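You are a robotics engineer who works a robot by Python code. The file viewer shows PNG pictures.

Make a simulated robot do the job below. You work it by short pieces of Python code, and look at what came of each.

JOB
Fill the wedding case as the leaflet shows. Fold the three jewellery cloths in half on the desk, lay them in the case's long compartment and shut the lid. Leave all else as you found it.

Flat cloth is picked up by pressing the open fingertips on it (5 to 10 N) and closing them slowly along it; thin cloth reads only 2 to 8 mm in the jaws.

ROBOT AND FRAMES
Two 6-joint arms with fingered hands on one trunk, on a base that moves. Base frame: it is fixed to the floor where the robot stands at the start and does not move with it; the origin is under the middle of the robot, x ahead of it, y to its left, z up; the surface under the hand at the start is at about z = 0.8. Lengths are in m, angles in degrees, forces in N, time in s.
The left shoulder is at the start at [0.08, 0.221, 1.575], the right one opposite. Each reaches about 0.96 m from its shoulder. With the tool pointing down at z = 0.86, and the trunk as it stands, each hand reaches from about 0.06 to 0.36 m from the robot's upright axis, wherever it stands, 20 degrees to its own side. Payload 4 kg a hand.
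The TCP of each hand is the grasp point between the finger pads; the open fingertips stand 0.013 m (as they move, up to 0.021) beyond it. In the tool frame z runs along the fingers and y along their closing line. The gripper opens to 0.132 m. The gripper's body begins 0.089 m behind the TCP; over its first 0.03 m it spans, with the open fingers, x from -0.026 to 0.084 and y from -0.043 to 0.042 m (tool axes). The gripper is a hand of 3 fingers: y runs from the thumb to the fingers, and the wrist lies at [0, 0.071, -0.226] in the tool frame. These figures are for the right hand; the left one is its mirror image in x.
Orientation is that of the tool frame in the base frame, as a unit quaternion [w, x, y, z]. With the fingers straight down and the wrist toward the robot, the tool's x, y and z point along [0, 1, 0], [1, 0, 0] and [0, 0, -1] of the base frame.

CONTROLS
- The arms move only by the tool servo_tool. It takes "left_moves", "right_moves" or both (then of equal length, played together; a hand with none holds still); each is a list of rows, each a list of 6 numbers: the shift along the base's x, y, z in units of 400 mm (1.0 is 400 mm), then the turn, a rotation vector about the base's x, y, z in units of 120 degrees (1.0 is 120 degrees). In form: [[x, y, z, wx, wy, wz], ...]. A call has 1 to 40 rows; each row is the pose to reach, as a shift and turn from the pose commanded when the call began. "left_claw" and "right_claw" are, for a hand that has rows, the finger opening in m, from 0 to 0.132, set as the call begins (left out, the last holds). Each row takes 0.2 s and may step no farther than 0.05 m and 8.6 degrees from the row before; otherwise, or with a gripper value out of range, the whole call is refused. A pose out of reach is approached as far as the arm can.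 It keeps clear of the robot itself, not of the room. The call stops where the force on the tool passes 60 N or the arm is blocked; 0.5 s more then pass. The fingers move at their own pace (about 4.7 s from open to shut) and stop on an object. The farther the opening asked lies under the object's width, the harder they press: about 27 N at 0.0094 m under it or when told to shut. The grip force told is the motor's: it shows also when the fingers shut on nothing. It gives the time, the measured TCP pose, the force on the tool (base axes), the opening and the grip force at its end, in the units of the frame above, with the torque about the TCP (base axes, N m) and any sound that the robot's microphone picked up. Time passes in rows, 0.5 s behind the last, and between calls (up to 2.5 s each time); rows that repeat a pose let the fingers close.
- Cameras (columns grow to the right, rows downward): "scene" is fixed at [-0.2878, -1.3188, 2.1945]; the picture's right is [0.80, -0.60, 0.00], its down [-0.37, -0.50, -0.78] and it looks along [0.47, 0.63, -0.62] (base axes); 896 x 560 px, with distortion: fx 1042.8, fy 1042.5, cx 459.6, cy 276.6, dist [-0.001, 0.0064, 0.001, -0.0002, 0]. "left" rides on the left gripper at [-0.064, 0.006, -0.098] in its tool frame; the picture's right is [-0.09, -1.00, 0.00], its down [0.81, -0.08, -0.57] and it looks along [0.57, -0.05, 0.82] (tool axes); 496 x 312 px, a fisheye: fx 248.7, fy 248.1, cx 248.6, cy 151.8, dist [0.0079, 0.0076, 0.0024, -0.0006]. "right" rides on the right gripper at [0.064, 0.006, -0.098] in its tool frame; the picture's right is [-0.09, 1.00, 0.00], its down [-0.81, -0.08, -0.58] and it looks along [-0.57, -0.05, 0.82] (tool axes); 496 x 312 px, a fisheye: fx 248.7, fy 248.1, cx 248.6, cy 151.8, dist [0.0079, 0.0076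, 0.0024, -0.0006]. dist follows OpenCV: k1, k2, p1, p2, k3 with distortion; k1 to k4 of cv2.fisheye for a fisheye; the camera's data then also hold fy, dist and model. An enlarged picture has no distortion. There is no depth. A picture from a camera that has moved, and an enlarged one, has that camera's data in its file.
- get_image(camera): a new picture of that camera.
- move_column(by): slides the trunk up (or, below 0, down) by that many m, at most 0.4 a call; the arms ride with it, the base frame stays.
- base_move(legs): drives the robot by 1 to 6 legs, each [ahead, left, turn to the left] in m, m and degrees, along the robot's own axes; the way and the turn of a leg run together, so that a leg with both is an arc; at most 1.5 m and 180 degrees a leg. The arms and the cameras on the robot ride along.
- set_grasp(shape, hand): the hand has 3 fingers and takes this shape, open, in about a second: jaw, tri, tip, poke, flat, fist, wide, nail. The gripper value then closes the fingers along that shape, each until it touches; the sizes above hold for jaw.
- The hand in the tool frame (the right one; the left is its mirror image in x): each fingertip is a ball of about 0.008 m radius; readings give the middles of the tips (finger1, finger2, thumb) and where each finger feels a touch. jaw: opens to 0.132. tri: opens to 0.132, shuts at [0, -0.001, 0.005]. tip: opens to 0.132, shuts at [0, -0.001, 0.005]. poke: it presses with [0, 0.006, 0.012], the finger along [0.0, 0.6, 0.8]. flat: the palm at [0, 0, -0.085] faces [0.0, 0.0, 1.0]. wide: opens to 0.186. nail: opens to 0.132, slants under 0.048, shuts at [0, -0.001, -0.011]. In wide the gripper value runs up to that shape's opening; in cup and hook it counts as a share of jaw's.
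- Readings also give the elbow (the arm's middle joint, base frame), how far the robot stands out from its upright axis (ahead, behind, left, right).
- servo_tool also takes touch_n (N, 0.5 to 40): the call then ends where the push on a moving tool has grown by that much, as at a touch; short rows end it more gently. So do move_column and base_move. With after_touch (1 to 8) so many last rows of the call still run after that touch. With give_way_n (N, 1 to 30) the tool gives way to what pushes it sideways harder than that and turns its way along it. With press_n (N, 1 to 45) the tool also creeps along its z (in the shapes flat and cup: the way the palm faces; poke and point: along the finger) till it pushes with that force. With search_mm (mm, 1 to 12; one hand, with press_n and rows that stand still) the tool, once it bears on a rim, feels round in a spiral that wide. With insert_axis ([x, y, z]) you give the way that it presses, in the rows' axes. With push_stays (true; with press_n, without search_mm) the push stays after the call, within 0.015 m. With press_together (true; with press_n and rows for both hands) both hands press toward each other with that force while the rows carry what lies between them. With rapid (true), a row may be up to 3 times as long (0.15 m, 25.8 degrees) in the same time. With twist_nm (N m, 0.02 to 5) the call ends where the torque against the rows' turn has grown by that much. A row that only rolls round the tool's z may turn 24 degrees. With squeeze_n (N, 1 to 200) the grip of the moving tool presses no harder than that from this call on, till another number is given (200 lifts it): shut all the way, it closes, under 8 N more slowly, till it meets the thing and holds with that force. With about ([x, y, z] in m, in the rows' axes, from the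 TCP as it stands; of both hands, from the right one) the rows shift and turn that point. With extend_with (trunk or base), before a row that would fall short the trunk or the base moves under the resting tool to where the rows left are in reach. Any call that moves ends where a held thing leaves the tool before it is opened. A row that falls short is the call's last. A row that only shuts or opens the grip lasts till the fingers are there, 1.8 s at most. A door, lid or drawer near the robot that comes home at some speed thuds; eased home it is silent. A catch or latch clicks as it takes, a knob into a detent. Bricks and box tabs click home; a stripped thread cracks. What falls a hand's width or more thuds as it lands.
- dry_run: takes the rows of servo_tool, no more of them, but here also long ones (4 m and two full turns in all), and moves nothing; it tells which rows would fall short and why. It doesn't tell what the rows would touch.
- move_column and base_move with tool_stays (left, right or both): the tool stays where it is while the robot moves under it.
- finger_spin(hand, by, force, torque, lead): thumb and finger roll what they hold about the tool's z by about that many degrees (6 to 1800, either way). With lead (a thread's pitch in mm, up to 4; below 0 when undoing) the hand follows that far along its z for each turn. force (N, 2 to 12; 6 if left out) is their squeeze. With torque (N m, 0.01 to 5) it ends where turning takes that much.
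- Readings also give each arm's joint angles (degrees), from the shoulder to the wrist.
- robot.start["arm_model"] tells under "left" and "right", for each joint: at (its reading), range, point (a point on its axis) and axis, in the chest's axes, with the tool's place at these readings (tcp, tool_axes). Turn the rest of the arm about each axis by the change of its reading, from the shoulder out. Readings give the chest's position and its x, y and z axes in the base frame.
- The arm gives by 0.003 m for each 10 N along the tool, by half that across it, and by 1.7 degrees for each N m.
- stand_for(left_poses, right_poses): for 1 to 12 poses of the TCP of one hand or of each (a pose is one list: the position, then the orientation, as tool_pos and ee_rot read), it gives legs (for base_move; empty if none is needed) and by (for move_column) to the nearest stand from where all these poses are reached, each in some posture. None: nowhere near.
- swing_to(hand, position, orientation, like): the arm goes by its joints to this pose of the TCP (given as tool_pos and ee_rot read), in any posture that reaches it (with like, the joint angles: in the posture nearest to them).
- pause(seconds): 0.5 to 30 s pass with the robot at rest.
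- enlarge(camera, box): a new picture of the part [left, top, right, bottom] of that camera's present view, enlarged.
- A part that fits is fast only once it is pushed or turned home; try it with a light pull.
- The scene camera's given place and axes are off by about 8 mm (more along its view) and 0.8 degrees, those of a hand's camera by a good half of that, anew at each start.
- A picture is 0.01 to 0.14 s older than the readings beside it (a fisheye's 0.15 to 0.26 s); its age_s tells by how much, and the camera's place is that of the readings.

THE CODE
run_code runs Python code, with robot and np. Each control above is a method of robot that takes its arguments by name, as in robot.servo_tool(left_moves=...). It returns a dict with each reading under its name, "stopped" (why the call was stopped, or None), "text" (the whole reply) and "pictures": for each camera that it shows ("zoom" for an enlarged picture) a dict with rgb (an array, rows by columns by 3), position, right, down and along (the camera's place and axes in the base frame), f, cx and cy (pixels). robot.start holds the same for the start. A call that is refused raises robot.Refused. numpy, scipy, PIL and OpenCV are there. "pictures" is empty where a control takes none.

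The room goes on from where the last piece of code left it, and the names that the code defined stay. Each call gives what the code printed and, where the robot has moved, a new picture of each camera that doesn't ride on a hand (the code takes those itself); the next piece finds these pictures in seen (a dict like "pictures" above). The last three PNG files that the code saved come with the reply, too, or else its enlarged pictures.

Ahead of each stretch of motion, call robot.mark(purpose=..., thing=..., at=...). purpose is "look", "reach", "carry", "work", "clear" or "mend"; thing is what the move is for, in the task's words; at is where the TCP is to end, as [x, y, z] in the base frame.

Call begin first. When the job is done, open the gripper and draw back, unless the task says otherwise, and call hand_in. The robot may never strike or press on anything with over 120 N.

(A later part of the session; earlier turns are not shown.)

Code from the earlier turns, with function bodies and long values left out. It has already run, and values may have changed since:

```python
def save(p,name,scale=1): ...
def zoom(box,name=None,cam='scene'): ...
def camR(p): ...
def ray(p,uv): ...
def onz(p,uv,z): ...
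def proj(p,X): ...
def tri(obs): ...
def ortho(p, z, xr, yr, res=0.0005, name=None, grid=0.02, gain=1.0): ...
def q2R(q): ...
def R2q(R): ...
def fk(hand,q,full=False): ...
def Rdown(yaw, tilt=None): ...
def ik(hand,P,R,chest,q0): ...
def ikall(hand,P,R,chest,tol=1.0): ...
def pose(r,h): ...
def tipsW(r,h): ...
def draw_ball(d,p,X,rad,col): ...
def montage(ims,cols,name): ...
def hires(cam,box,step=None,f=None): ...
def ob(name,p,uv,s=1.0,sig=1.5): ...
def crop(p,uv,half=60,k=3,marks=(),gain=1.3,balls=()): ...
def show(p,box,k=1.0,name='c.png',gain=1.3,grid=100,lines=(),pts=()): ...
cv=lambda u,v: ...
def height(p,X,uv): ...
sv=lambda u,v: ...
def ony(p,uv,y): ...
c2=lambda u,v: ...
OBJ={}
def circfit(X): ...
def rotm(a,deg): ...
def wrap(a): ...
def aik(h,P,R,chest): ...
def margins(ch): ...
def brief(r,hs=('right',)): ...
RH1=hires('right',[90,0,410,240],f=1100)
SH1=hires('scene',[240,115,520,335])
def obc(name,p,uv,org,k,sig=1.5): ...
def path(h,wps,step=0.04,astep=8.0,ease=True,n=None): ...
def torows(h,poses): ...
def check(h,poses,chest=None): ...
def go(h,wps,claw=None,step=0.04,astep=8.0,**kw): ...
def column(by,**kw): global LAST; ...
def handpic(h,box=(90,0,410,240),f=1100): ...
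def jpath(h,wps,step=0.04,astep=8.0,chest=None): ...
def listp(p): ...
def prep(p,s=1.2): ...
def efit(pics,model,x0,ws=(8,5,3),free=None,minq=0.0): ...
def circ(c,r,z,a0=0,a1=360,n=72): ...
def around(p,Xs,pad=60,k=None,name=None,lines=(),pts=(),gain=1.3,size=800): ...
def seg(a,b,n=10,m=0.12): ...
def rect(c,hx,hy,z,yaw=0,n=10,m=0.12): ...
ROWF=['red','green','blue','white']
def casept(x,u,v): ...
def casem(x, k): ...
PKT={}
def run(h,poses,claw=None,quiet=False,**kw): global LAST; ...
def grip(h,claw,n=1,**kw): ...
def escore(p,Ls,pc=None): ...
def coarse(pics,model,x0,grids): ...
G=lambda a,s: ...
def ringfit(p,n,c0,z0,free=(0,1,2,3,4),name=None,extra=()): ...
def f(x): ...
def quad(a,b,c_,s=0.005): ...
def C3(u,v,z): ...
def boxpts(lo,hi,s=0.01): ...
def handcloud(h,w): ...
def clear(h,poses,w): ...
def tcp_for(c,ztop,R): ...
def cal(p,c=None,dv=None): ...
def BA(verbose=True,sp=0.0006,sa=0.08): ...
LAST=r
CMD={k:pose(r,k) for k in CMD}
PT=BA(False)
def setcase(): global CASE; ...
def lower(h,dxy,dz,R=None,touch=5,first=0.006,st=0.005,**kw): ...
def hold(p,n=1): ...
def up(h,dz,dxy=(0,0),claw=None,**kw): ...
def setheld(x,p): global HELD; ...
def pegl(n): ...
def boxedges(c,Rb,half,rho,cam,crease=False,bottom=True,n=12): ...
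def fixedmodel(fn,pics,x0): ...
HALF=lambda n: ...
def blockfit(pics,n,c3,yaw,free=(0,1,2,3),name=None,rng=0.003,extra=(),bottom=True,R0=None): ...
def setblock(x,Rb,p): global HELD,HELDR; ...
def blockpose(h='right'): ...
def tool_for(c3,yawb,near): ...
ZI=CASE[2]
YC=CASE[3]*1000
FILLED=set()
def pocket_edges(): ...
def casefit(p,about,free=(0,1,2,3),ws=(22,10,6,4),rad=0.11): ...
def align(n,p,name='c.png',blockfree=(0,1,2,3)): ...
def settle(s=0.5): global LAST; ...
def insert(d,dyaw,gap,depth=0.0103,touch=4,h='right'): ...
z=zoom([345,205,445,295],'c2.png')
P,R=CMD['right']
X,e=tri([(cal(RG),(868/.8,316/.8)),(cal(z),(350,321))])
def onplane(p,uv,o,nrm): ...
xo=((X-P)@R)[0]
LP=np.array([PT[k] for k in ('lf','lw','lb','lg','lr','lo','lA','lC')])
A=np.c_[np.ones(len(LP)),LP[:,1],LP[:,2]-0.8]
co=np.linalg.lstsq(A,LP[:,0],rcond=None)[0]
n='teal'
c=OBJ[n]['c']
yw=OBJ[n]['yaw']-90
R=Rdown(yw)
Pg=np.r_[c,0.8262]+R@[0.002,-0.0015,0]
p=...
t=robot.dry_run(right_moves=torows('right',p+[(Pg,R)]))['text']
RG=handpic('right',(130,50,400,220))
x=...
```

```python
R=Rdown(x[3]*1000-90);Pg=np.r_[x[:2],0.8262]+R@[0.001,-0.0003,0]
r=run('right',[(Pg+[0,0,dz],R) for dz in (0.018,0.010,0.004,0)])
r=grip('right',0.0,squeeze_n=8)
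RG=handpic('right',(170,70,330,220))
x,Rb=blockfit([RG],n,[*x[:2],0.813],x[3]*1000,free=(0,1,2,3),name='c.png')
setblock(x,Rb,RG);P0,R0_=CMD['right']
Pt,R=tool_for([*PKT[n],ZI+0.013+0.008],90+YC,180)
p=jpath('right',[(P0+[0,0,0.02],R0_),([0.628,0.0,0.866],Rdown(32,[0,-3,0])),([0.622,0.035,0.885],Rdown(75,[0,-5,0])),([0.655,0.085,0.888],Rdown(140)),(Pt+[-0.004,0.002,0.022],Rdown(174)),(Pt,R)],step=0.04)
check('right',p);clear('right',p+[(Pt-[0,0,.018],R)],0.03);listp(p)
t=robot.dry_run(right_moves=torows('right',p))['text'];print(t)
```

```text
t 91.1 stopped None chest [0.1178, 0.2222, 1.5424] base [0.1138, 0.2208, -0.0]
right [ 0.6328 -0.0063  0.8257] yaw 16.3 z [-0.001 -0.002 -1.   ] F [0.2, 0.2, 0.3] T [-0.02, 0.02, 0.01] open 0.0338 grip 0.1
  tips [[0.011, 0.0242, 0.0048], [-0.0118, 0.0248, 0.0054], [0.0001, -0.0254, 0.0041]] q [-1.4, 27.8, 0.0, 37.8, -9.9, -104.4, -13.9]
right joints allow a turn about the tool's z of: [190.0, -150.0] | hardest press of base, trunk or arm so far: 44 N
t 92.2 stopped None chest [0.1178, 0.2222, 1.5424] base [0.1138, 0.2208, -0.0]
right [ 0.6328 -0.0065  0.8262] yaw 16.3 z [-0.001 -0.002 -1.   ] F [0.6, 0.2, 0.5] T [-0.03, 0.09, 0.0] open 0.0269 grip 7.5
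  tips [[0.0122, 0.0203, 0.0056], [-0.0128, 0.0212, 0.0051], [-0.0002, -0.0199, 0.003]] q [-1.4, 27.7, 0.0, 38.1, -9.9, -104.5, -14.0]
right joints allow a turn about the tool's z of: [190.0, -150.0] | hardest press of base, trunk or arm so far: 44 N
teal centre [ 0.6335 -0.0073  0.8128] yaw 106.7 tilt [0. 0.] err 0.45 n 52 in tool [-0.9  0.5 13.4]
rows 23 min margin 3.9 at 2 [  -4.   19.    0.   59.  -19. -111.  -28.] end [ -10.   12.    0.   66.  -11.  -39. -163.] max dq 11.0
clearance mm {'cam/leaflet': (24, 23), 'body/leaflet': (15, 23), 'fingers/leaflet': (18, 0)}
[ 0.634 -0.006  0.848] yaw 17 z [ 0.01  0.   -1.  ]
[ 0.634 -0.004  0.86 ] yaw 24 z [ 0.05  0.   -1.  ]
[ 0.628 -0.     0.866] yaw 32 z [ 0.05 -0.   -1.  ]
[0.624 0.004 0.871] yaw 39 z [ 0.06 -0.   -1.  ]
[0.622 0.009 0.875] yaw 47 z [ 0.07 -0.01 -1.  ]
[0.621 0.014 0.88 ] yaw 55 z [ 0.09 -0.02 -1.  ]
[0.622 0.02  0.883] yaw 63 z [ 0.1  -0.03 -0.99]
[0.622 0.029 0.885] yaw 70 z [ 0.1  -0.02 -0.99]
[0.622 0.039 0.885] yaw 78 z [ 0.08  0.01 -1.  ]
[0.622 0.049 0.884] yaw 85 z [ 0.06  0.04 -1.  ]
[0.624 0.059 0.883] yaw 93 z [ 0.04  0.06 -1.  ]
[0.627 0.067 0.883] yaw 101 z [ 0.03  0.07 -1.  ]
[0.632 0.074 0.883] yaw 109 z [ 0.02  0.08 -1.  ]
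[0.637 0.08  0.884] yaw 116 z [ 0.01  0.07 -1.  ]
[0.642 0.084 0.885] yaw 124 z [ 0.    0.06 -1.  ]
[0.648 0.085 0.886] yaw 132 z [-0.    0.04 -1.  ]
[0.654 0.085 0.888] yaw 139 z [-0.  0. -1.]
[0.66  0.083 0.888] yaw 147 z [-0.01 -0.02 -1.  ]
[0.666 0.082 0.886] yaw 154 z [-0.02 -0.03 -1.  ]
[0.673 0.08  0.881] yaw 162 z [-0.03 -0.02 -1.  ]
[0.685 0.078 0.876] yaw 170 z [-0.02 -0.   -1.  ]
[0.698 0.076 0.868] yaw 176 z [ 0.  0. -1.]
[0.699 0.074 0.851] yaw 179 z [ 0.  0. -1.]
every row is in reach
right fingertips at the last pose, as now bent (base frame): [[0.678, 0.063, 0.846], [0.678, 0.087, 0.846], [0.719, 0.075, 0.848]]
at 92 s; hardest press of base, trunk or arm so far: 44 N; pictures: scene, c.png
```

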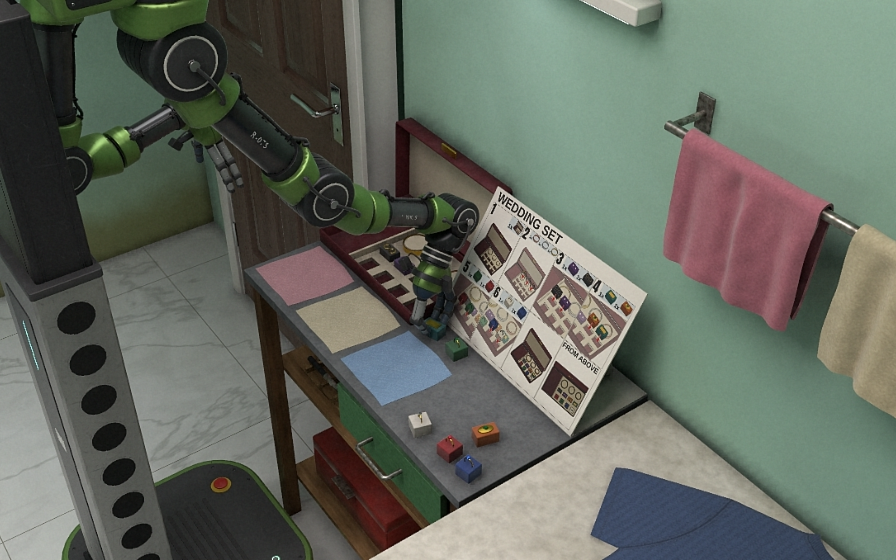

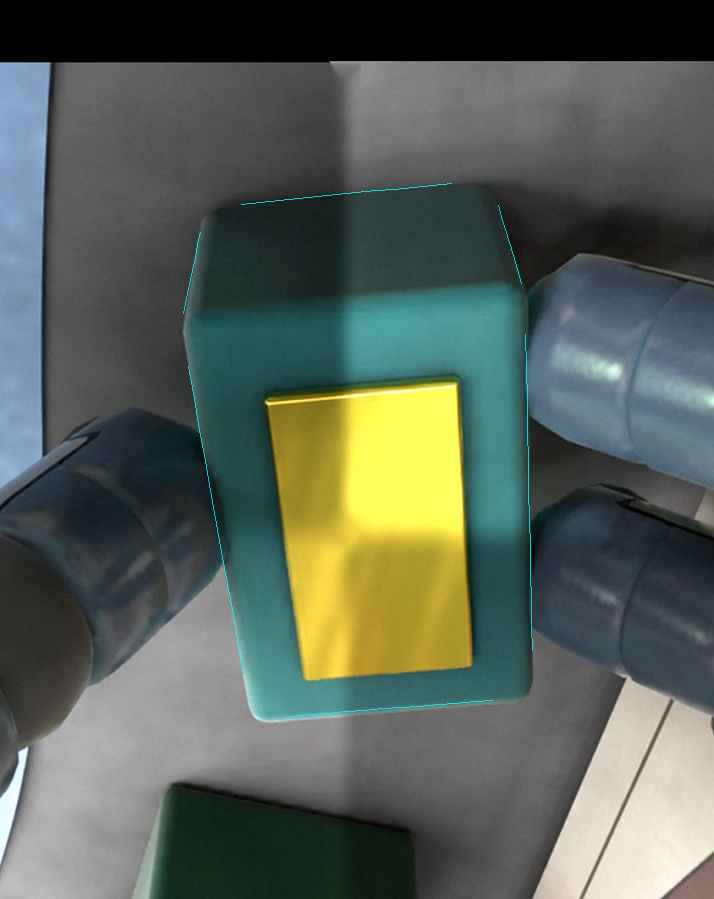

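```python
robot.mark(purpose='carry',thing='teal block',at=(Pt-[0,0,0.018]).tolist())
r=run('right',p);settle()
RG=handpic('right',(110,0,400,250))
d,dyaw,gap,x=align(n,RG)
z=zoom([385,240,485,330]);z['cam']='scene';xs,_=blockfit([z],n,x[:3],x[3]*1000,free=(0,1,3),rng=0.002,name='c2.png');print(PKT[n],PKT[n]-xs[:2])
```

```text
t 97.4 stopped None chest [0.1175, 0.2224, 1.5424] base [0.1138, 0.2208, -0.0]
right [0.699  0.0745 0.8512] yaw 179.2 z [ 0.     0.003 -1.   ] F [0.1, 0.4, -0.1] T [-0.08, 0.02, 0.0] open 0.0265 grip 8.0
  tips [[0.0122, 0.0203, 0.0056], [-0.0124, 0.0201, 0.0041], [-0.0002, -0.0199, 0.003]] q [-9.6, 11.2, 0.0, 67.5, -10.4, -39.6, -163.8]
right joints allow a turn about the tool's z of: [110.0, 0.0] | hardest press of base, trunk or arm so far: 44 N
teal centre [0.6988 0.0765 0.8384] yaw -90.5 tilt [0. 0.] err 0.51 n 52 in tool [-2.1  0.1 12.8]
case offset mm [ 0.75 -0.4  -0.61] yaw -0.01 err 0.25 n 104
shift mm [ 0.27 -1.6 ] dyaw -0.23 gap mm 9.8
teal centre [0.6992 0.0774 0.8384] yaw -90.2 tilt [0. 0.] err 0.46 n 53
[0.69836242 0.07531352] [-0.00079538 -0.0021199 ]
at 98 s; hardest press of base, trunk or arm so far: 44 N; pictures: scene, c.png, c2.png
```

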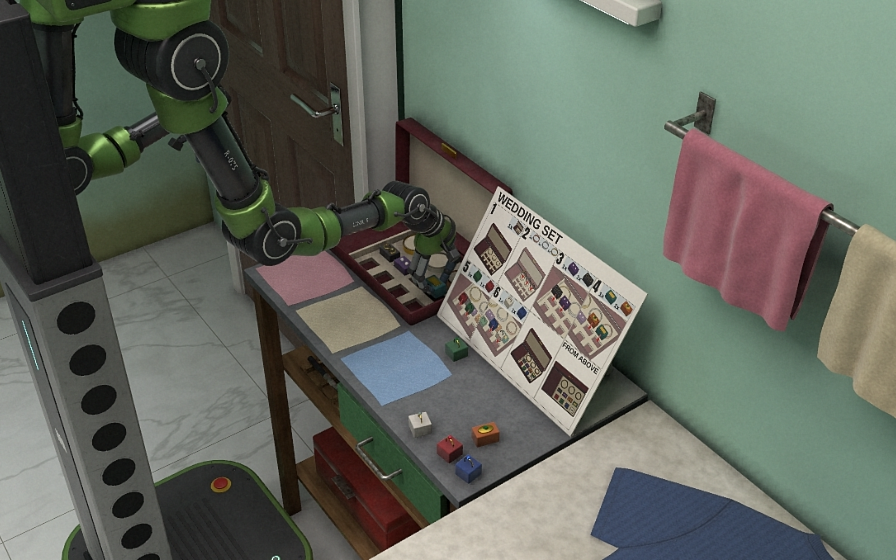

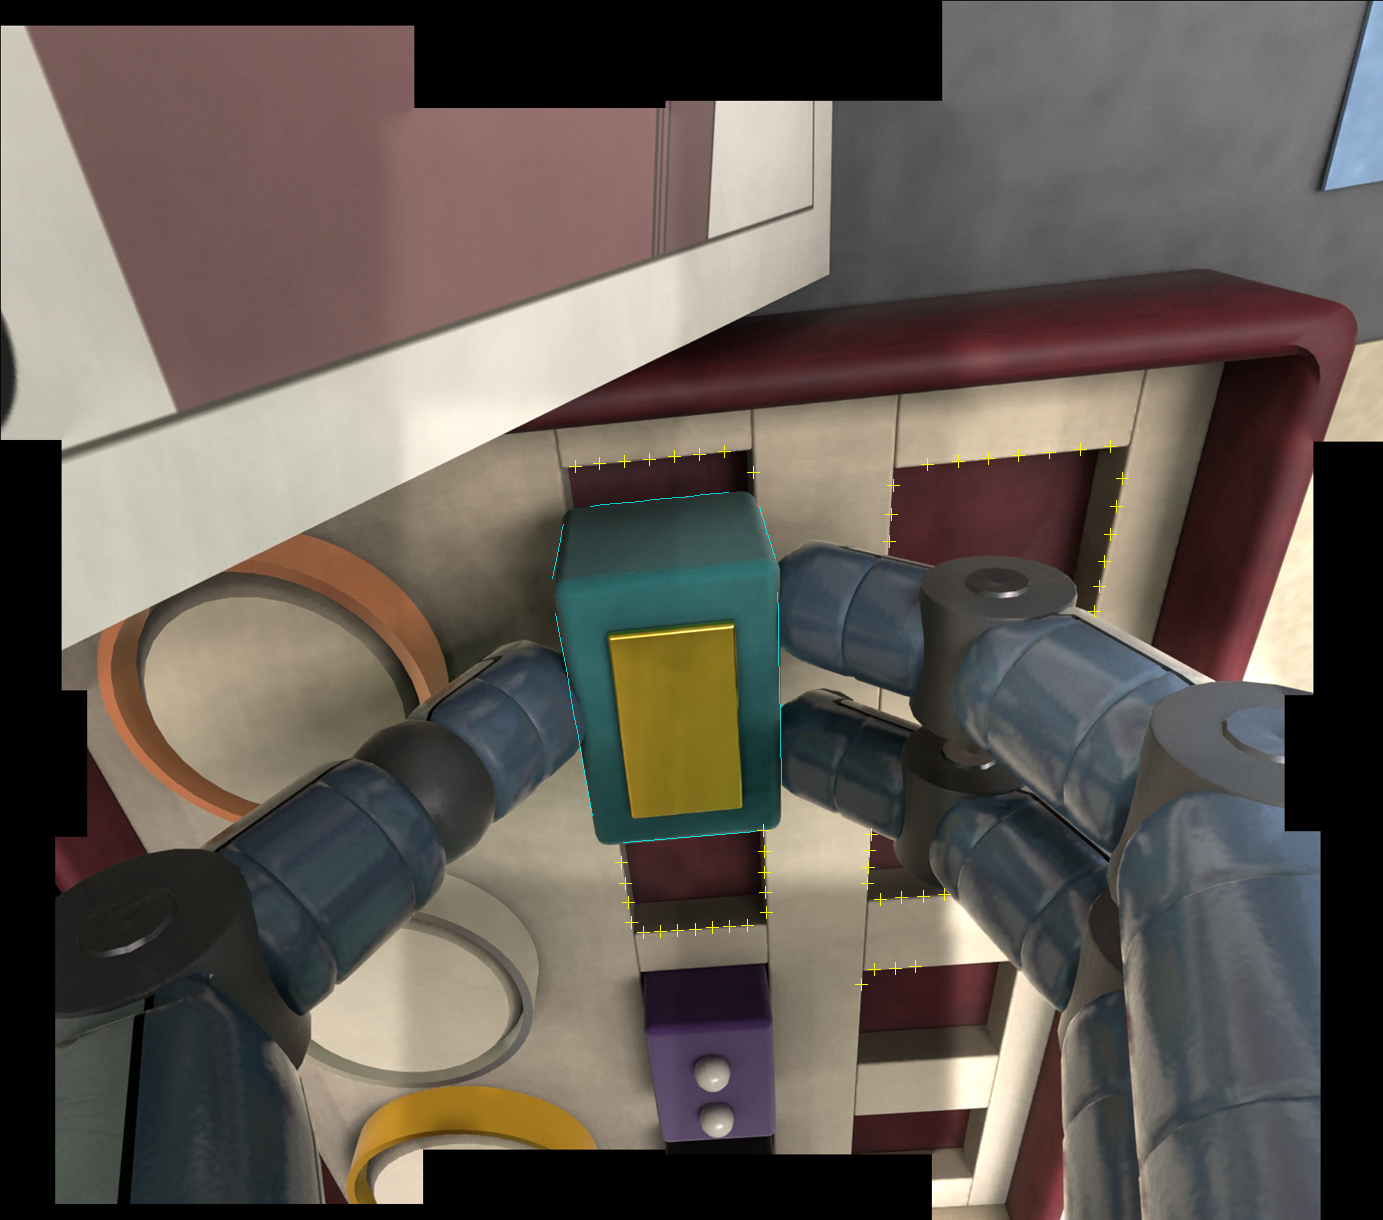

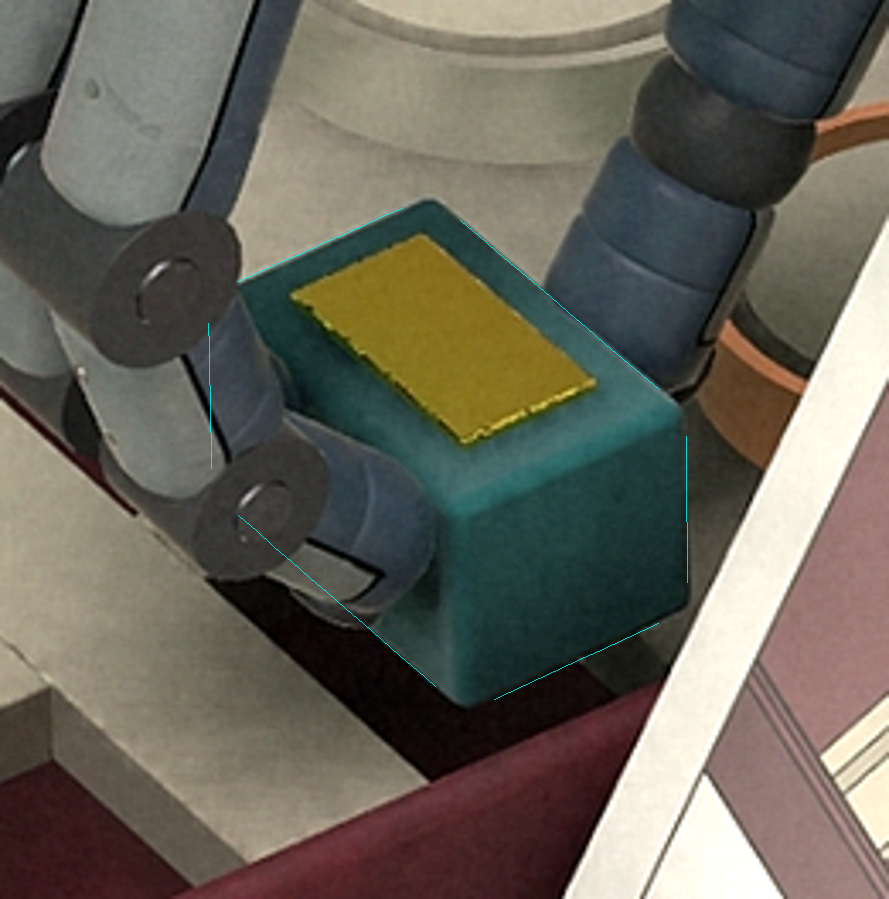

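```python
r=insert([0.0001,-0.0016],-0.3,gap)
if not r['stopped']:
    robot.mark(purpose='clear',thing='teal block',at=(CMD['right'][0]+[0,0,0.045]).tolist())
    r=grip('right',0.040);FILLED.add(n)
    z=zoom([385,240,485,330],'c2.png')
    n='orange';c=OBJ[n]['c'];yw=OBJ[n]['yaw']-90;R=Rdown(yw);Pg=np.r_[c,0.8262]
    P0,R0_=CMD['right']
    p=path('right',[(P0+[0,0,0.025],R0_),(P0+[-0.03,0.0,0.055],Rdown(168)),([0.60,-0.06,0.89],Rdown(130)),([0.555,-0.24,0.88],Rdown(88)),(Pg+[0,0,0.03],R),(Pg,R)],step=0.035)
    check('right',p);clear('right',p,0.04);print(robot.dry_run(right_moves=torows('right',p))['text'])
```

```text
t 99.5 stopped None chest [0.1172, 0.2224, 1.5424] base [0.1138, 0.2208, -0.0]
right [0.6993 0.0732 0.8315] yaw 178.7 z [-0.001  0.001 -1.   ] F [-0.7, -0.5, 1.2] T [-0.01, 0.16, 0.04] open 0.0276 grip 8.1
  tips [[0.0119, 0.02, 0.004], [-0.0123, 0.0201, 0.004], [0.0001, -0.0216, 0.0029]] q [-9.5, 12.6, 0.0, 62.2, -11.7, -35.8, -162.0]
right joints allow a turn about the tool's z of: [90.0, 0.0] | hardest press of base, trunk or arm so far: 44 N
in the pocket by mm 9.9
t 100.7 stopped None chest [0.1173, 0.2225, 1.5424] base [0.1138, 0.2208, -0.0]
right [0.6994 0.0732 0.831 ] yaw 178.5 z [-0.001  0.001 -1.   ] F [0.5, 0.0, 0.2] T [-0.01, 0.09, 0.0] open 0.0407 grip 0.0
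  tips [[0.0112, 0.0274, 0.005], [-0.0115, 0.0282, 0.0051], [0.0005, -0.0292, 0.0044]] q [-9.5, 12.6, 0.0, 62.1, -11.9, -35.7, -161.8]
right joints allow a turn about the tool's z of: [90.0, 0.0] | hardest press of base, trunk or arm so far: 44 N
rows 16 min margin 9.2 at 0 [ -10.   12.    0.   66.  -11.  -40. -163.] end [ 32.  12.   0.  61. -42. -68. -91.] max dq 11.0
clearance mm {'body/leaflet': (13, 0), 'fingers/leaflet': (29, 0)}
every row is in reach
right fingertips at the last pose, as now bent (base frame): [[0.536, -0.268, 0.821], [0.559, -0.275, 0.821], [0.532, -0.326, 0.822]]
at 101 s; hardest press of base, trunk or arm so far: 44 N; pictures: scene, c2.png
```

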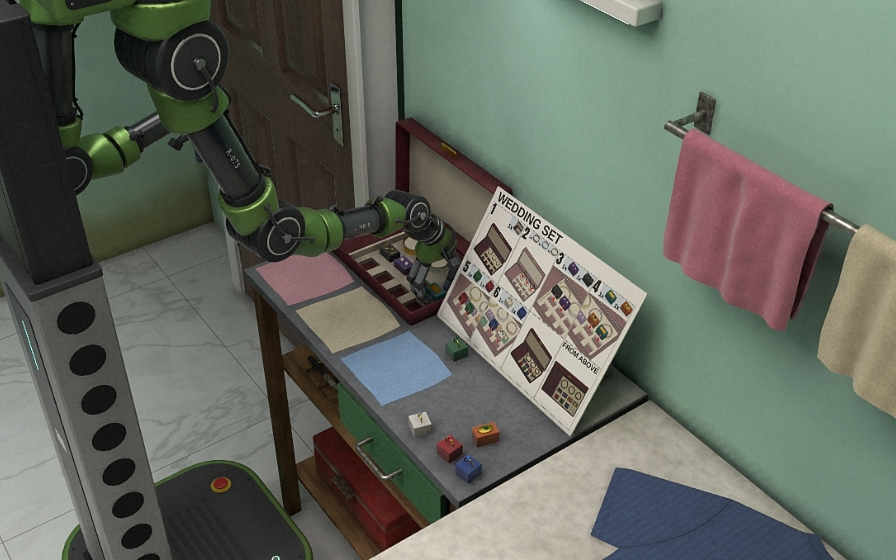

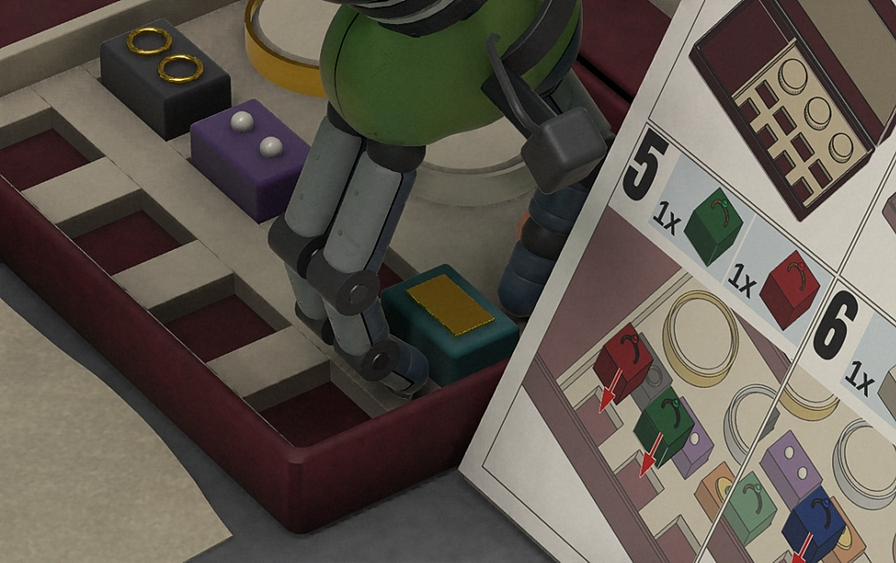

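```python
robot.mark(purpose='reach',thing='orange brooch block',at=Pg.tolist())
r=run('right',p)
r=grip('right',0.0,squeeze_n=8)
RG=handpic('right',(170,70,330,220))
x,Rb=blockfit([RG],n,[*c,0.813],OBJ[n]['yaw'],name='c0.png')
assert 0.022<r['right_opening']<0.031 and np.linalg.norm(x[:2]-c)<0.004
setblock(x,Rb,RG);P0,R0_=CMD['right']
Pt,R=tool_for([*PKT[n],ZI+0.013+0.008],90+YC,180)
p=path('right',[(P0+[0,0.002,0.04],R0_),([0.56,-0.20,0.892],Rdown(95)),([0.61,0.03,0.895],Rdown(145)),([0.675,0.12,0.888],Rdown(172)),(Pt+[0,0,0.018],R),(Pt,R)],step=0.035)
check('right',p);clear('right',p,0.03)
t=robot.dry_run(right_moves=torows('right',p))['text'];assert 'fall short' not in t,t
robot.mark(purpose='carry',thing='orange brooch block',at=(Pt-[0,0,0.018]).tolist())
r=run('right',p);settle()
RG=handpic('right',(110,0,400,250))
d,dyaw,gap,x=align(n,RG)
z=zoom([370,225,470,315]);z['cam']='scene';xs,_=blockfit([z],n,x[:3],x[3]*1000,free=(0,1,3),rng=0.002,name='c2.png');print(PKT[n],PKT[n]-xs[:2])
```

```text
t 105.0 stopped None chest [0.1171, 0.2213, 1.5424] base [0.1138, 0.2208, -0.0]
right [ 0.5408 -0.2982  0.8262] yaw 73.7 z [-0.003  0.005 -1.   ] F [0.0, -0.1, -0.1] T [0.02, -0.01, 0.01] open 0.0414 grip 0.1
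  tips [[0.0112, 0.0274, 0.005], [-0.0115, 0.0282, 0.0051], [0.0005, -0.0292, 0.0044]] q [32.5, 11.8, 0.0, 62.3, -41.7, -67.6, -92.0]
right joints allow a turn about the tool's z of: [290.0, -60.0] | hardest press of base, trunk or arm so far: 44 N
t 106.5 stopped None chest [0.1171, 0.2212, 1.5424] base [0.1138, 0.2208, -0.0]
right [ 0.5407 -0.2982  0.8262] yaw 73.7 z [-0.003  0.005 -1.   ] F [0.2, 0.4, 0.2] T [-0.06, 0.02, 0.0] open 0.0274 grip 7.9
  tips [[0.012, 0.0205, 0.0048], [-0.0109, 0.0204, 0.0055], [0.0003, -0.0195, 0.0029]] q [32.5, 11.8, 0.0, 62.3, -41.7, -67.6, -92.0]
right joints allow a turn about the tool's z of: [290.0, -60.0] | hardest press of base, trunk or arm so far: 44 N
orange centre [ 0.5404 -0.297   0.8132] yaw 164.0 tilt [0. 0.] err 0.48 n 52 in tool [ 0.6  1.  13. ]
rows 17 min margin 19.2 at 15 [ -17.   14.    0.   66.  -17.  -43. -153.] end [ -17.   15.    0.   62.  -19.  -40. -151.] max dq 8.0
clearance mm {}
t 111.2 stopped None chest [0.1173, 0.2226, 1.5424] base [0.1138, 0.2208, -0.0]
right [0.6993 0.1335 0.8506] yaw 178.9 z [-0.    -0.003 -1.   ] F [0.1, 0.1, -0.6] T [-0.01, 0.01, 0.0] open 0.0274 grip 8.1
  tips [[0.0128, 0.0199, 0.0046], [-0.0109, 0.0204, 0.0055], [0.0003, -0.0195, 0.0029]] q [-17.1, 13.8, 0.0, 63.8, -18.2, -40.5, -151.8]
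right joints allow a turn about the tool's z of: [90.0, -10.0] | hardest press of base, trunk or arm so far: 44 N
orange centre [0.6995 0.1334 0.8376] yaw -91.0 tilt [0. 0.] err 0.51 n 54 in tool [-0.  -0.1 12.9]
case offset mm [ 0.8  -0.32 -0.4 ] yaw 0.00 err 0.50 n 105
shift mm [ 0.39 -0.56] dyaw 0.23 gap mm 8.7
orange centre [0.6996 0.1342 0.8376] yaw -90.4 tilt [0. 0.] err 0.48 n 57
[0.69910773 0.13315684] [-0.00046895 -0.00104561]
at 112 s; hardest press of base, trunk or arm so far: 44 N; pictures: scene, c0.png, c.png, c2.png
```

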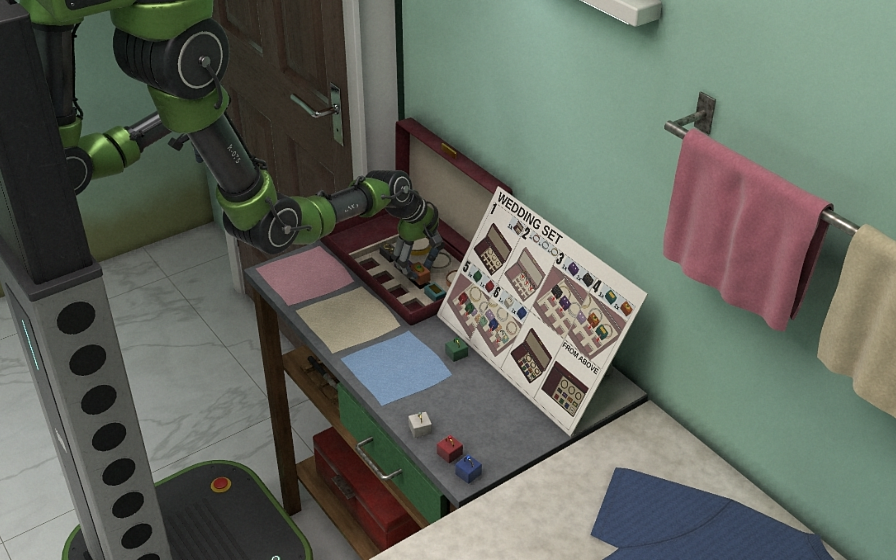

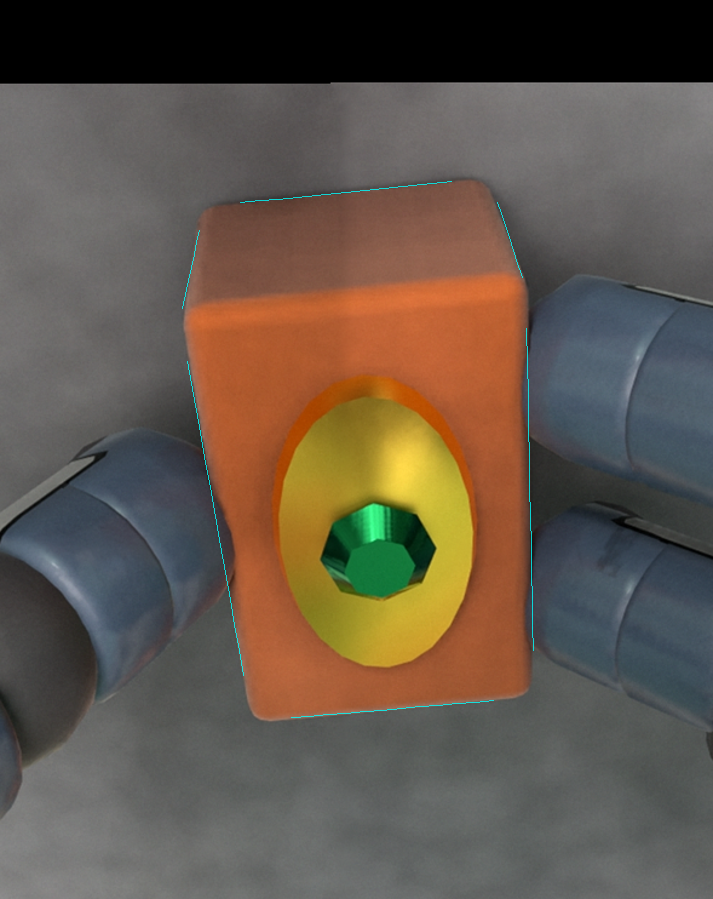

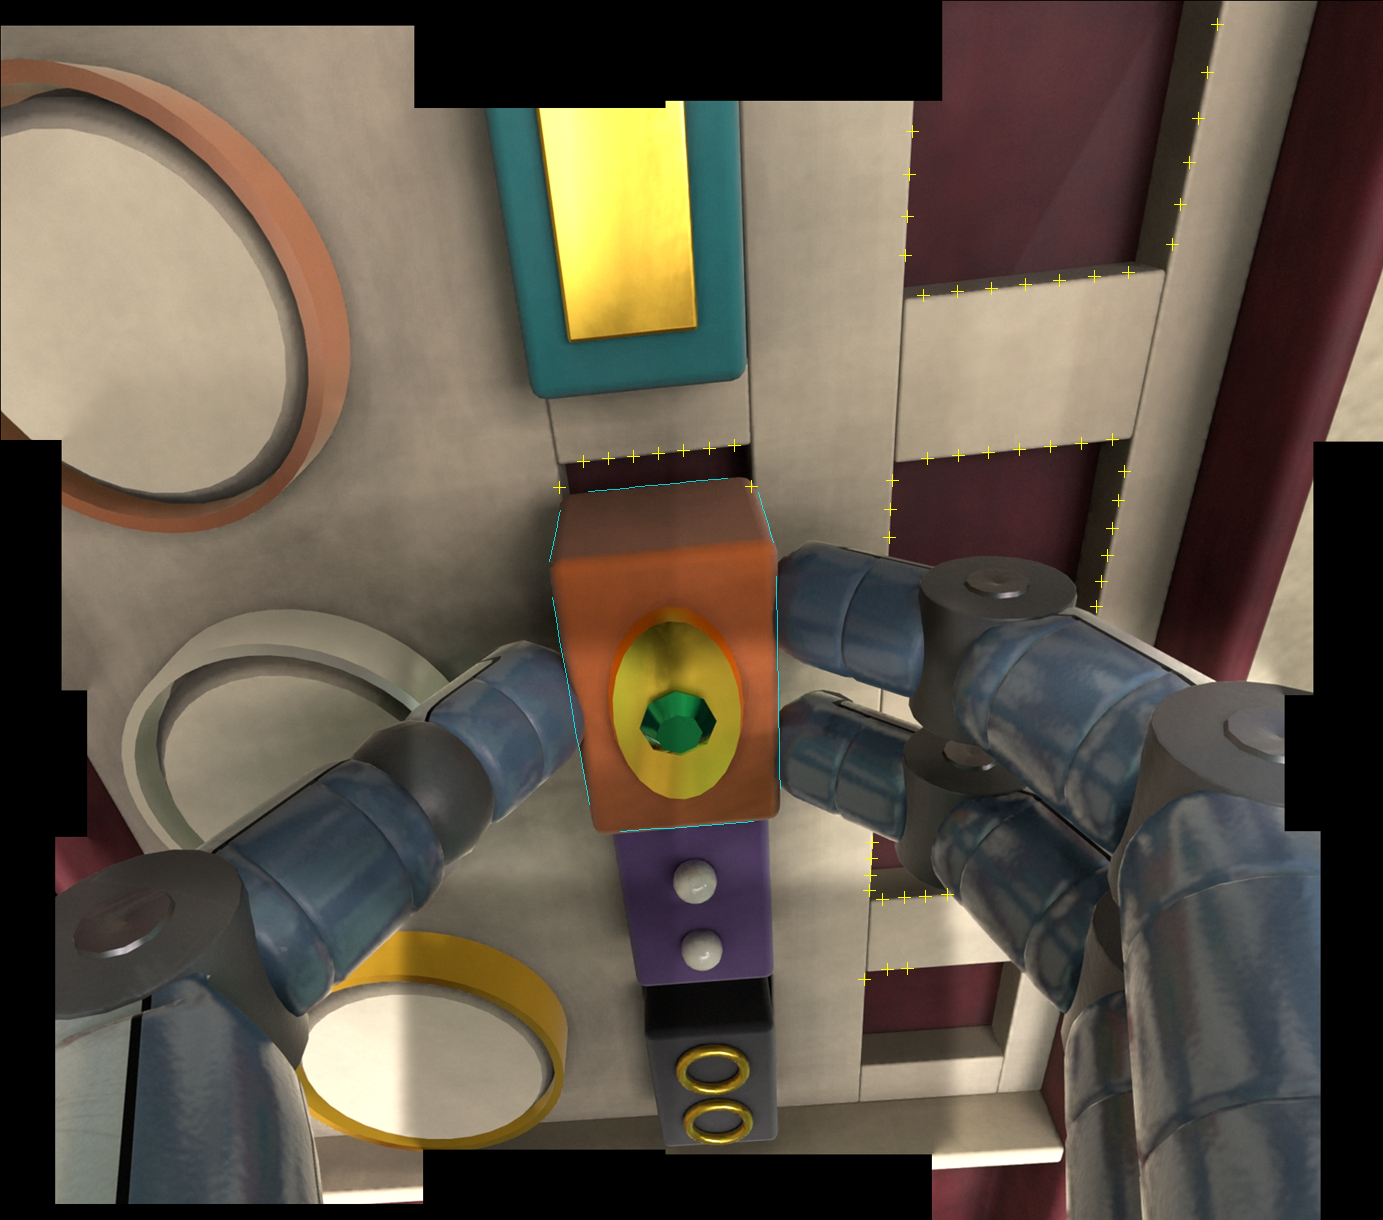

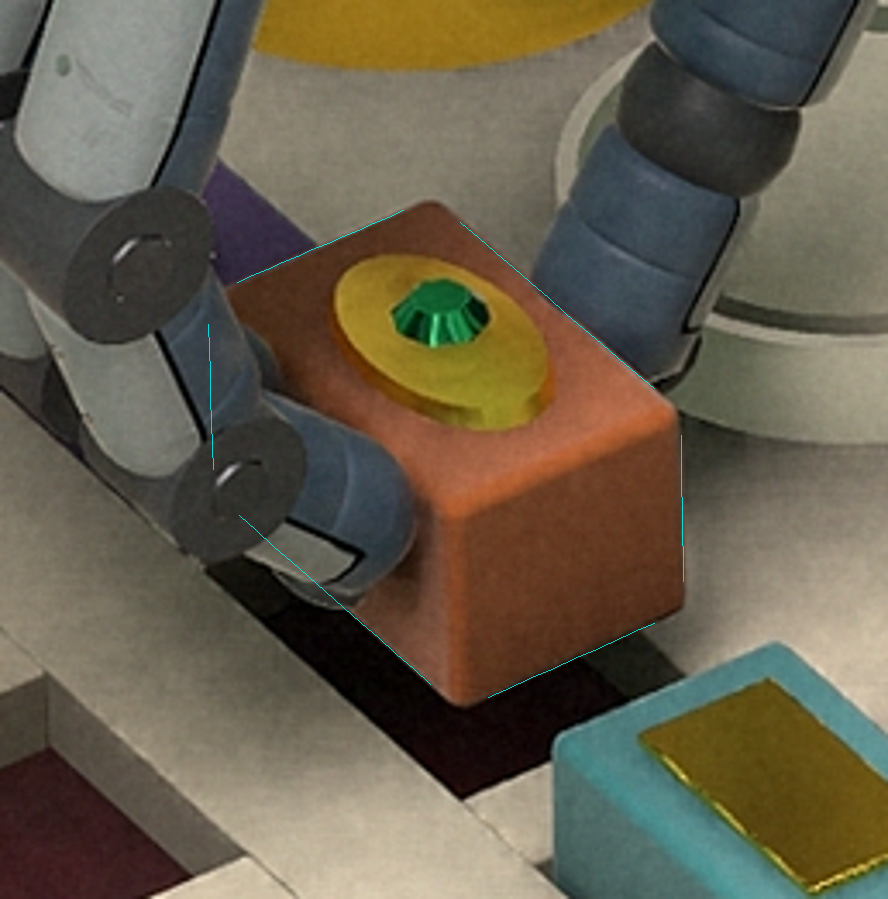

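```python
r=insert([0.0002,-0.00055],0.1,gap)
if not r['stopped']:
    robot.mark(purpose='clear',thing='orange brooch block',at=(CMD['right'][0]+[0,0,0.045]).tolist())
    r=grip('right',0.040);FILLED.add(n)
z=zoom([350,215,470,325],'c2.png')
ch=np.array(LAST['chest position'])
for k in ROWF:
    print(k,[(cz,np.round(aik('right',np.r_[PKT[k],zz],Rdown(89.3),[ch[0],ch[1],cz])[0][[3,5]]).tolist()) for cz in (1.48,1.5,1.52,1.54) for zz in (0.833,0.88)])
    print('  pick',[(cz,np.round(aik('right',np.r_[OBJ[k]['c'],0.826],Rdown(OBJ[k]['yaw']),[ch[0],ch[1],cz])[0][[3,5]]).tolist()) for cz in (1.48,1.5,1.52,1.54)])
```

```text
t 113.4 stopped None chest [0.1172, 0.2226, 1.5424] base [0.1138, 0.2208, -0.0]
right [0.7    0.1334 0.8316] yaw 178.9 z [-0.    -0.003 -1.   ] F [0.0, -0.3, 1.0] T [0.04, 0.06, 0.01] open 0.0276 grip 7.9
  tips [[0.0128, 0.0199, 0.0046], [-0.0109, 0.0204, 0.0055], [-0.0004, -0.0207, 0.0031]] q [-17.1, 15.3, 0.0, 58.4, -19.8, -36.7, -149.7]
right joints allow a turn about the tool's z of: [80.0, -10.0] | hardest press of base, trunk or arm so far: 44 N
in the pocket by mm 10.2
t 114.8 stopped None chest [0.1174, 0.2227, 1.5424] base [0.1138, 0.2208, -0.0]
right [0.7001 0.1329 0.831 ] yaw 178.9 z [-0.    -0.003 -1.   ] F [0.2, 0.1, -0.3] T [-0.02, 0.05, 0.0] open 0.0391 grip 0.1
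  tips [[0.0116, 0.0286, 0.005], [-0.0116, 0.0281, 0.0046], [0.0002, -0.0291, 0.0033]] q [-17.0, 15.3, 0.0, 58.3, -19.8, -36.6, -149.8]
right joints allow a turn about the tool's z of: [80.0, -10.0] | hardest press of base, trunk or arm so far: 44 N
red [(1.48, [41.0, -99.0]), (1.48, [55.0, -108.0]), (1.5, [32.0, -94.0]), (1.5, [50.0, -104.0]), (1.52, [12.0, -84.0]), (1.52, [44.0, -101.0]), (1.54, [12.0, -83.0]), (1.54, [36.0, -96.0])]
  pick [(1.48, [93.0, -61.0]), (1.5, [89.0, -58.0]), (1.52, [84.0, -55.0]), (1.54, [80.0, -52.0])]
green [(1.48, [54.0, -101.0]), (1.48, [66.0, -108.0]), (1.5, [48.0, -97.0]), (1.5, [61.0, -105.0]), (1.52, [41.0, -93.0]), (1.52, [56.0, -102.0]), (1.54, [30.0, -87.0]), (1.54, [51.0, -98.0])]
  pick [(1.48, [73.0, -88.0]), (1.5, [69.0, -85.0]), (1.52, [64.0, -82.0]), (1.54, [58.0, -79.0])]
blue [(1.48, [63.0, -100.0]), (1.48, [73.0, -107.0]), (1.5, [58.0, -97.0]), (1.5, [69.0, -104.0]), (1.52, [52.0, -93.0]), (1.52, [64.0, -101.0]), (1.54, [45.0, -89.0]), (1.54, [60.0, -98.0])]
  pick [(1.48, [87.0, -56.0]), (1.5, [83.0, -53.0]), (1.52, [78.0, -49.0]), (1.54, [74.0, -46.0])]
white [(1.48, [69.0, -97.0]), (1.48, [78.0, -104.0]), (1.5, [64.0, -94.0]), (1.5, [74.0, -101.0]), (1.52, [59.0, -91.0]), (1.52, [70.0, -98.0]), (1.54, [52.0, -88.0]), (1.54, [66.0, -95.0])]
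  pick [(1.48, [96.0, -82.0]), (1.5, [92.0, -80.0]), (1.52, [88.0, -77.0]), (1.54, [84.0, -75.0])]
at 115 s; hardest press of base, trunk or arm so far: 44 N; pictures: scene, c2.png
```

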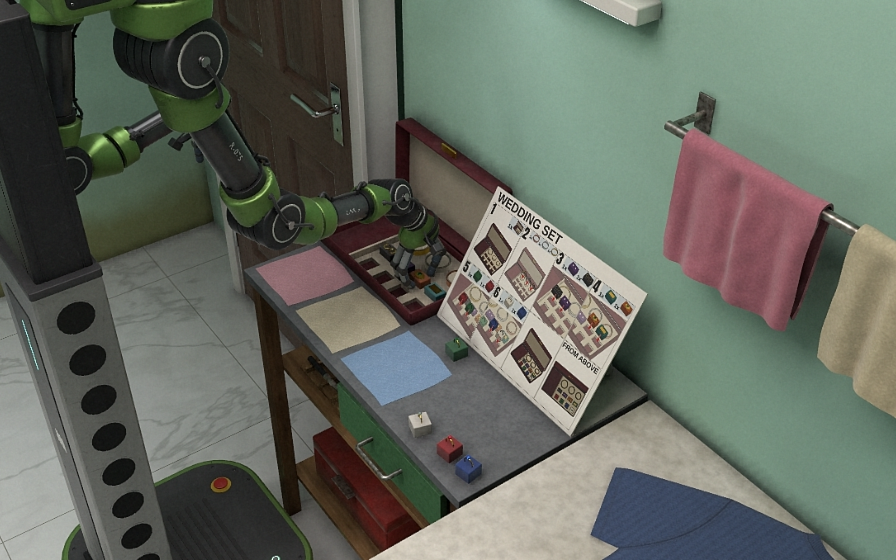

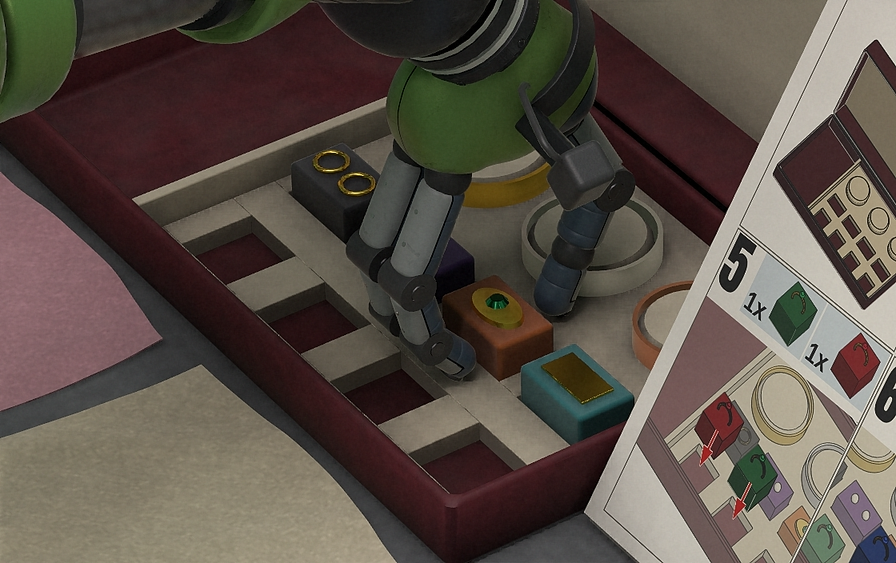

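```python
TILT=rotm([1,0,0],-2.6)
n='green';c=OBJ[n]['c'];R=Rdown(OBJ[n]['yaw'])@TILT;Pg=np.r_[c,0.8262]
P0,R0_=CMD['right']
p=path('right',[(P0+[0,0,0.028],R0_),(P0+[-0.025,-0.01,0.065],Rdown(166)),([0.632,0.0,0.912],Rdown(122)),(Pg+[0,0,0.09],R)],step=0.035)
check('right',p);clear('right',p,0.048)
t=robot.dry_run(right_moves=torows('right',p))['text'];assert 'fall short' not in t,t
robot.mark(purpose='reach',thing='green ring box',at=Pg.tolist())
r=run('right',p,claw=0.046)
r=column(-0.05)
r=run('right',[(Pg+[0,0,dz],R) for dz in (0.027,0.013,0.004,0)])
r=grip('right',0.0,squeeze_n=8)
RG=handpic('right',(170,70,330,220))
x,Rb=blockfit([RG],n,[*c,0.813],OBJ[n]['yaw'],name='c0.png')
```

```text
rows 14 min margin 20.1 at 0 [ -17.   14.    0.   63.  -18.  -40. -152.] end [  3.  11.   0.  80. -37. -92. -88.] max dq 9.0
clearance mm {}
t 118.1 stopped None chest [0.1172, 0.222, 1.5425] base [0.1138, 0.2208, -0.0]
right [ 0.6351 -0.084   0.9162] yaw 84.7 z [ 0.002  0.046 -0.999] F [0.0, 0.6, -0.1] T [-0.1, 0.02, 0.0] open 0.0442 grip 0.0
  tips [[0.0117, 0.031, 0.0066], [-0.0121, 0.031, 0.0064], [0.0006, -0.032, 0.0043]] q [3.3, 10.0, 0.0, 80.7, -37.4, -91.7, -88.7]
right joints allow a turn about the tool's z of: [40.0, -70.0] | hardest press of base, trunk or arm so far: 44 N
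t 119.3 stopped None chest [0.1168, 0.222, 1.4928] base [0.1138, 0.2208, -0.0]
right [ 0.6341 -0.0842  0.8667] yaw 84.8 z [ 0.     0.048 -0.999] F [0.4, 0.1, 0.1] T [-0.01, 0.07, 0.0] open 0.0442 grip 0.0
  tips [[0.0117, 0.031, 0.0066], [-0.0121, 0.031, 0.0064], [0.0006, -0.032, 0.0043]] q [3.3, 9.9, 0.0, 80.8, -37.3, -91.7, -89.0]
hardest press of base, trunk or arm so far: 44 N
t 120.5 stopped None chest [0.1172, 0.222, 1.4928] base [0.1138, 0.2208, -0.0]
right [ 0.6362 -0.0838  0.8259] yaw 84.4 z [ 0.008  0.042 -0.999] F [0.1, 0.1, 0.3] T [-0.02, 0.01, 0.0] open 0.0442 grip 0.0
  tips [[0.0117, 0.031, 0.0066], [-0.0121, 0.031, 0.0064], [0.0006, -0.032, 0.0043]] q [3.1, 11.2, 0.0, 72.1, -37.7, -86.1, -83.7]
right joints allow a turn about the tool's z of: [80.0, -70.0] | hardest press of base, trunk or arm so far: 44 N
t 121.9 stopped None chest [0.1172, 0.222, 1.4928] base [0.1138, 0.2208, -0.0]
right [ 0.6361 -0.0838  0.8258] yaw 84.4 z [ 0.008  0.042 -0.999] F [-0.2, 0.2, 0.2] T [-0.02, -0.04, 0.01] open 0.0301 grip 8.4
  tips [[0.0119, 0.0236, 0.0051], [-0.0125, 0.0232, 0.0046], [0.0, -0.0231, 0.0032]] q [3.1, 11.2, 0.0, 72.1, -37.7, -86.0, -83.7]
right joints allow a turn about the tool's z of: [80.0, -70.0] | hardest press of base, trunk or arm so far: 44 N
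green centre [ 0.6347 -0.0823  0.8136] yaw 84.0 tilt [0. 0.] err 0.37 n 57 in tool [ 1.6  0.8 12.2]
at 122 s; hardest press of base, trunk or arm so far: 44 N; pictures: scene, c0.png
```

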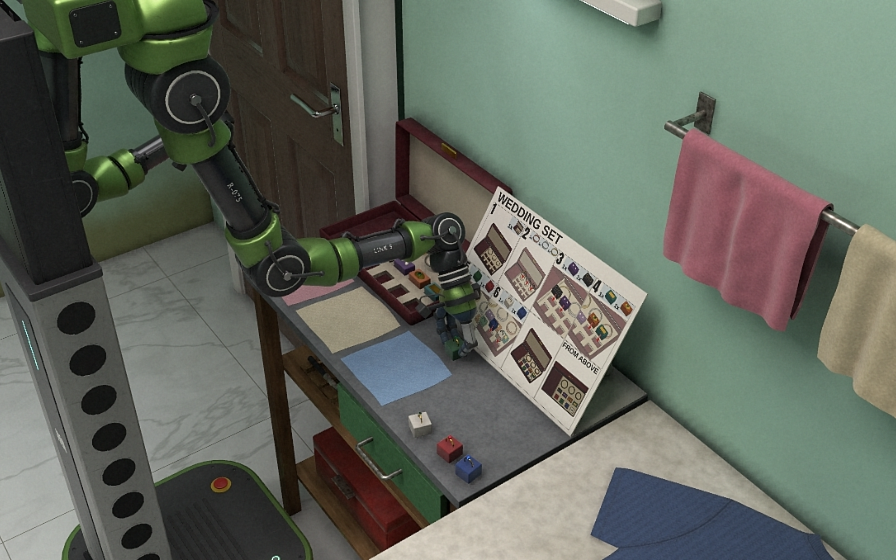

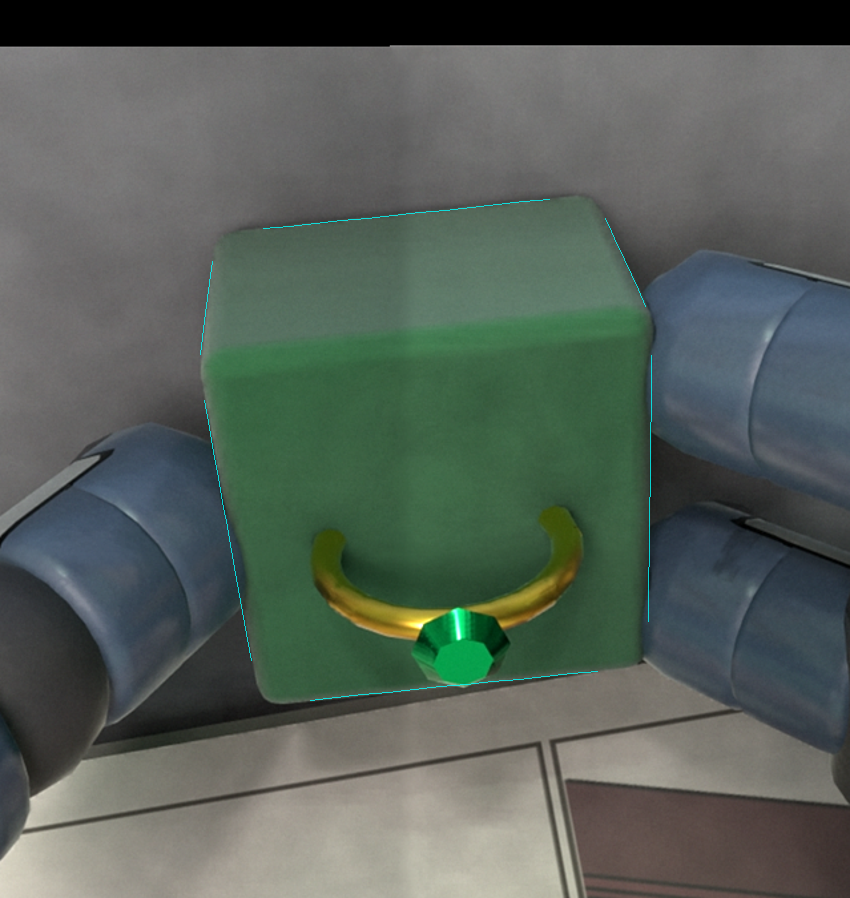

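```python
def carry_front(n,via,zbox,thing):
    global RG,z
    P0,R0_=CMD['right']
    Pt,R=tool_for([*PKT[n],ZI+0.013+0.008],90+YC,90)
    p=path('right',[(P0+[0,0.001,0.04],R0_)]+[(v,R) for v in via]+[(Pt+[0,-0.001,0.024],R),(Pt,R)],step=0.035)
    check('right',p);clear('right',p,0.034)
    t=robot.dry_run(right_moves=torows('right',p+[(Pt-[0,0,0.019],R)]))['text'];assert 'fall short' not in t,t
    robot.mark(purpose='carry',thing=thing,at=(Pt-[0,0,0.018]).tolist())
    run('right',p);settle()
    RG=handpic('right',(90,0,410,220))
    out=align(n,RG);x=out[3]
    z=zoom(zbox);z['cam']='scene';xs,_=blockfit([z],n,x[:3],x[3]*1000,free=(0,1,3),rng=0.002,name='c2.png');print(PKT[n],PKT[n]-xs[:2])
    return out
setblock(x,Rb,RG)
d,dyaw,gap,x=carry_front(n,[[0.633,-0.02,0.884],[0.642,0.15,0.884]],[340,225,440,315],'green ring box')
```

```text
rows 11 min margin 9.9 at 8 [ -28.   21.    0.   67.  -34. -105.  -66.] end [ -29.   24.    0.   58.  -33. -100.  -61.] max dq 6.0
clearance mm {'fingers/leaflet': (28, 0)}
t 124.6 stopped None chest [0.1175, 0.2228, 1.4928] base [0.1138, 0.2208, -0.0]
right [0.648  0.1908 0.8495] yaw 89.7 z [ 0.008  0.038 -0.999] F [0.6, -0.1, 0.3] T [0.01, 0.11, 0.0] open 0.0299 grip 7.7
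  tips [[0.012, 0.0232, 0.0046], [-0.0125, 0.0232, 0.0046], [0.0, -0.0231, 0.0032]] q [-29.1, 23.0, 0.0, 59.2, -33.1, -100.7, -61.3]
right joints allow a turn about the tool's z of: [240.0, -100.0] | hardest press of base, trunk or arm so far: 44 N
green centre [0.6466 0.1918 0.8375] yaw 89.3 tilt [0. 0.] err 0.27 n 53 in tool [ 1.4  0.7 12. ]
case offset mm [-0.12  0.61 -0.6 ] yaw 0.04 err 0.25 n 125
shift mm [-0.73  0.54] dyaw -0.02 gap mm 8.8
green centre [0.6472 0.1918 0.8375] yaw 88.9 tilt [0. 0.] err 0.32 n 58
[0.64594393 0.19169477] [-0.00124258 -0.00014885]
at 125 s; hardest press of base, trunk or arm so far: 44 N; pictures: scene, c.png, c2.png
```

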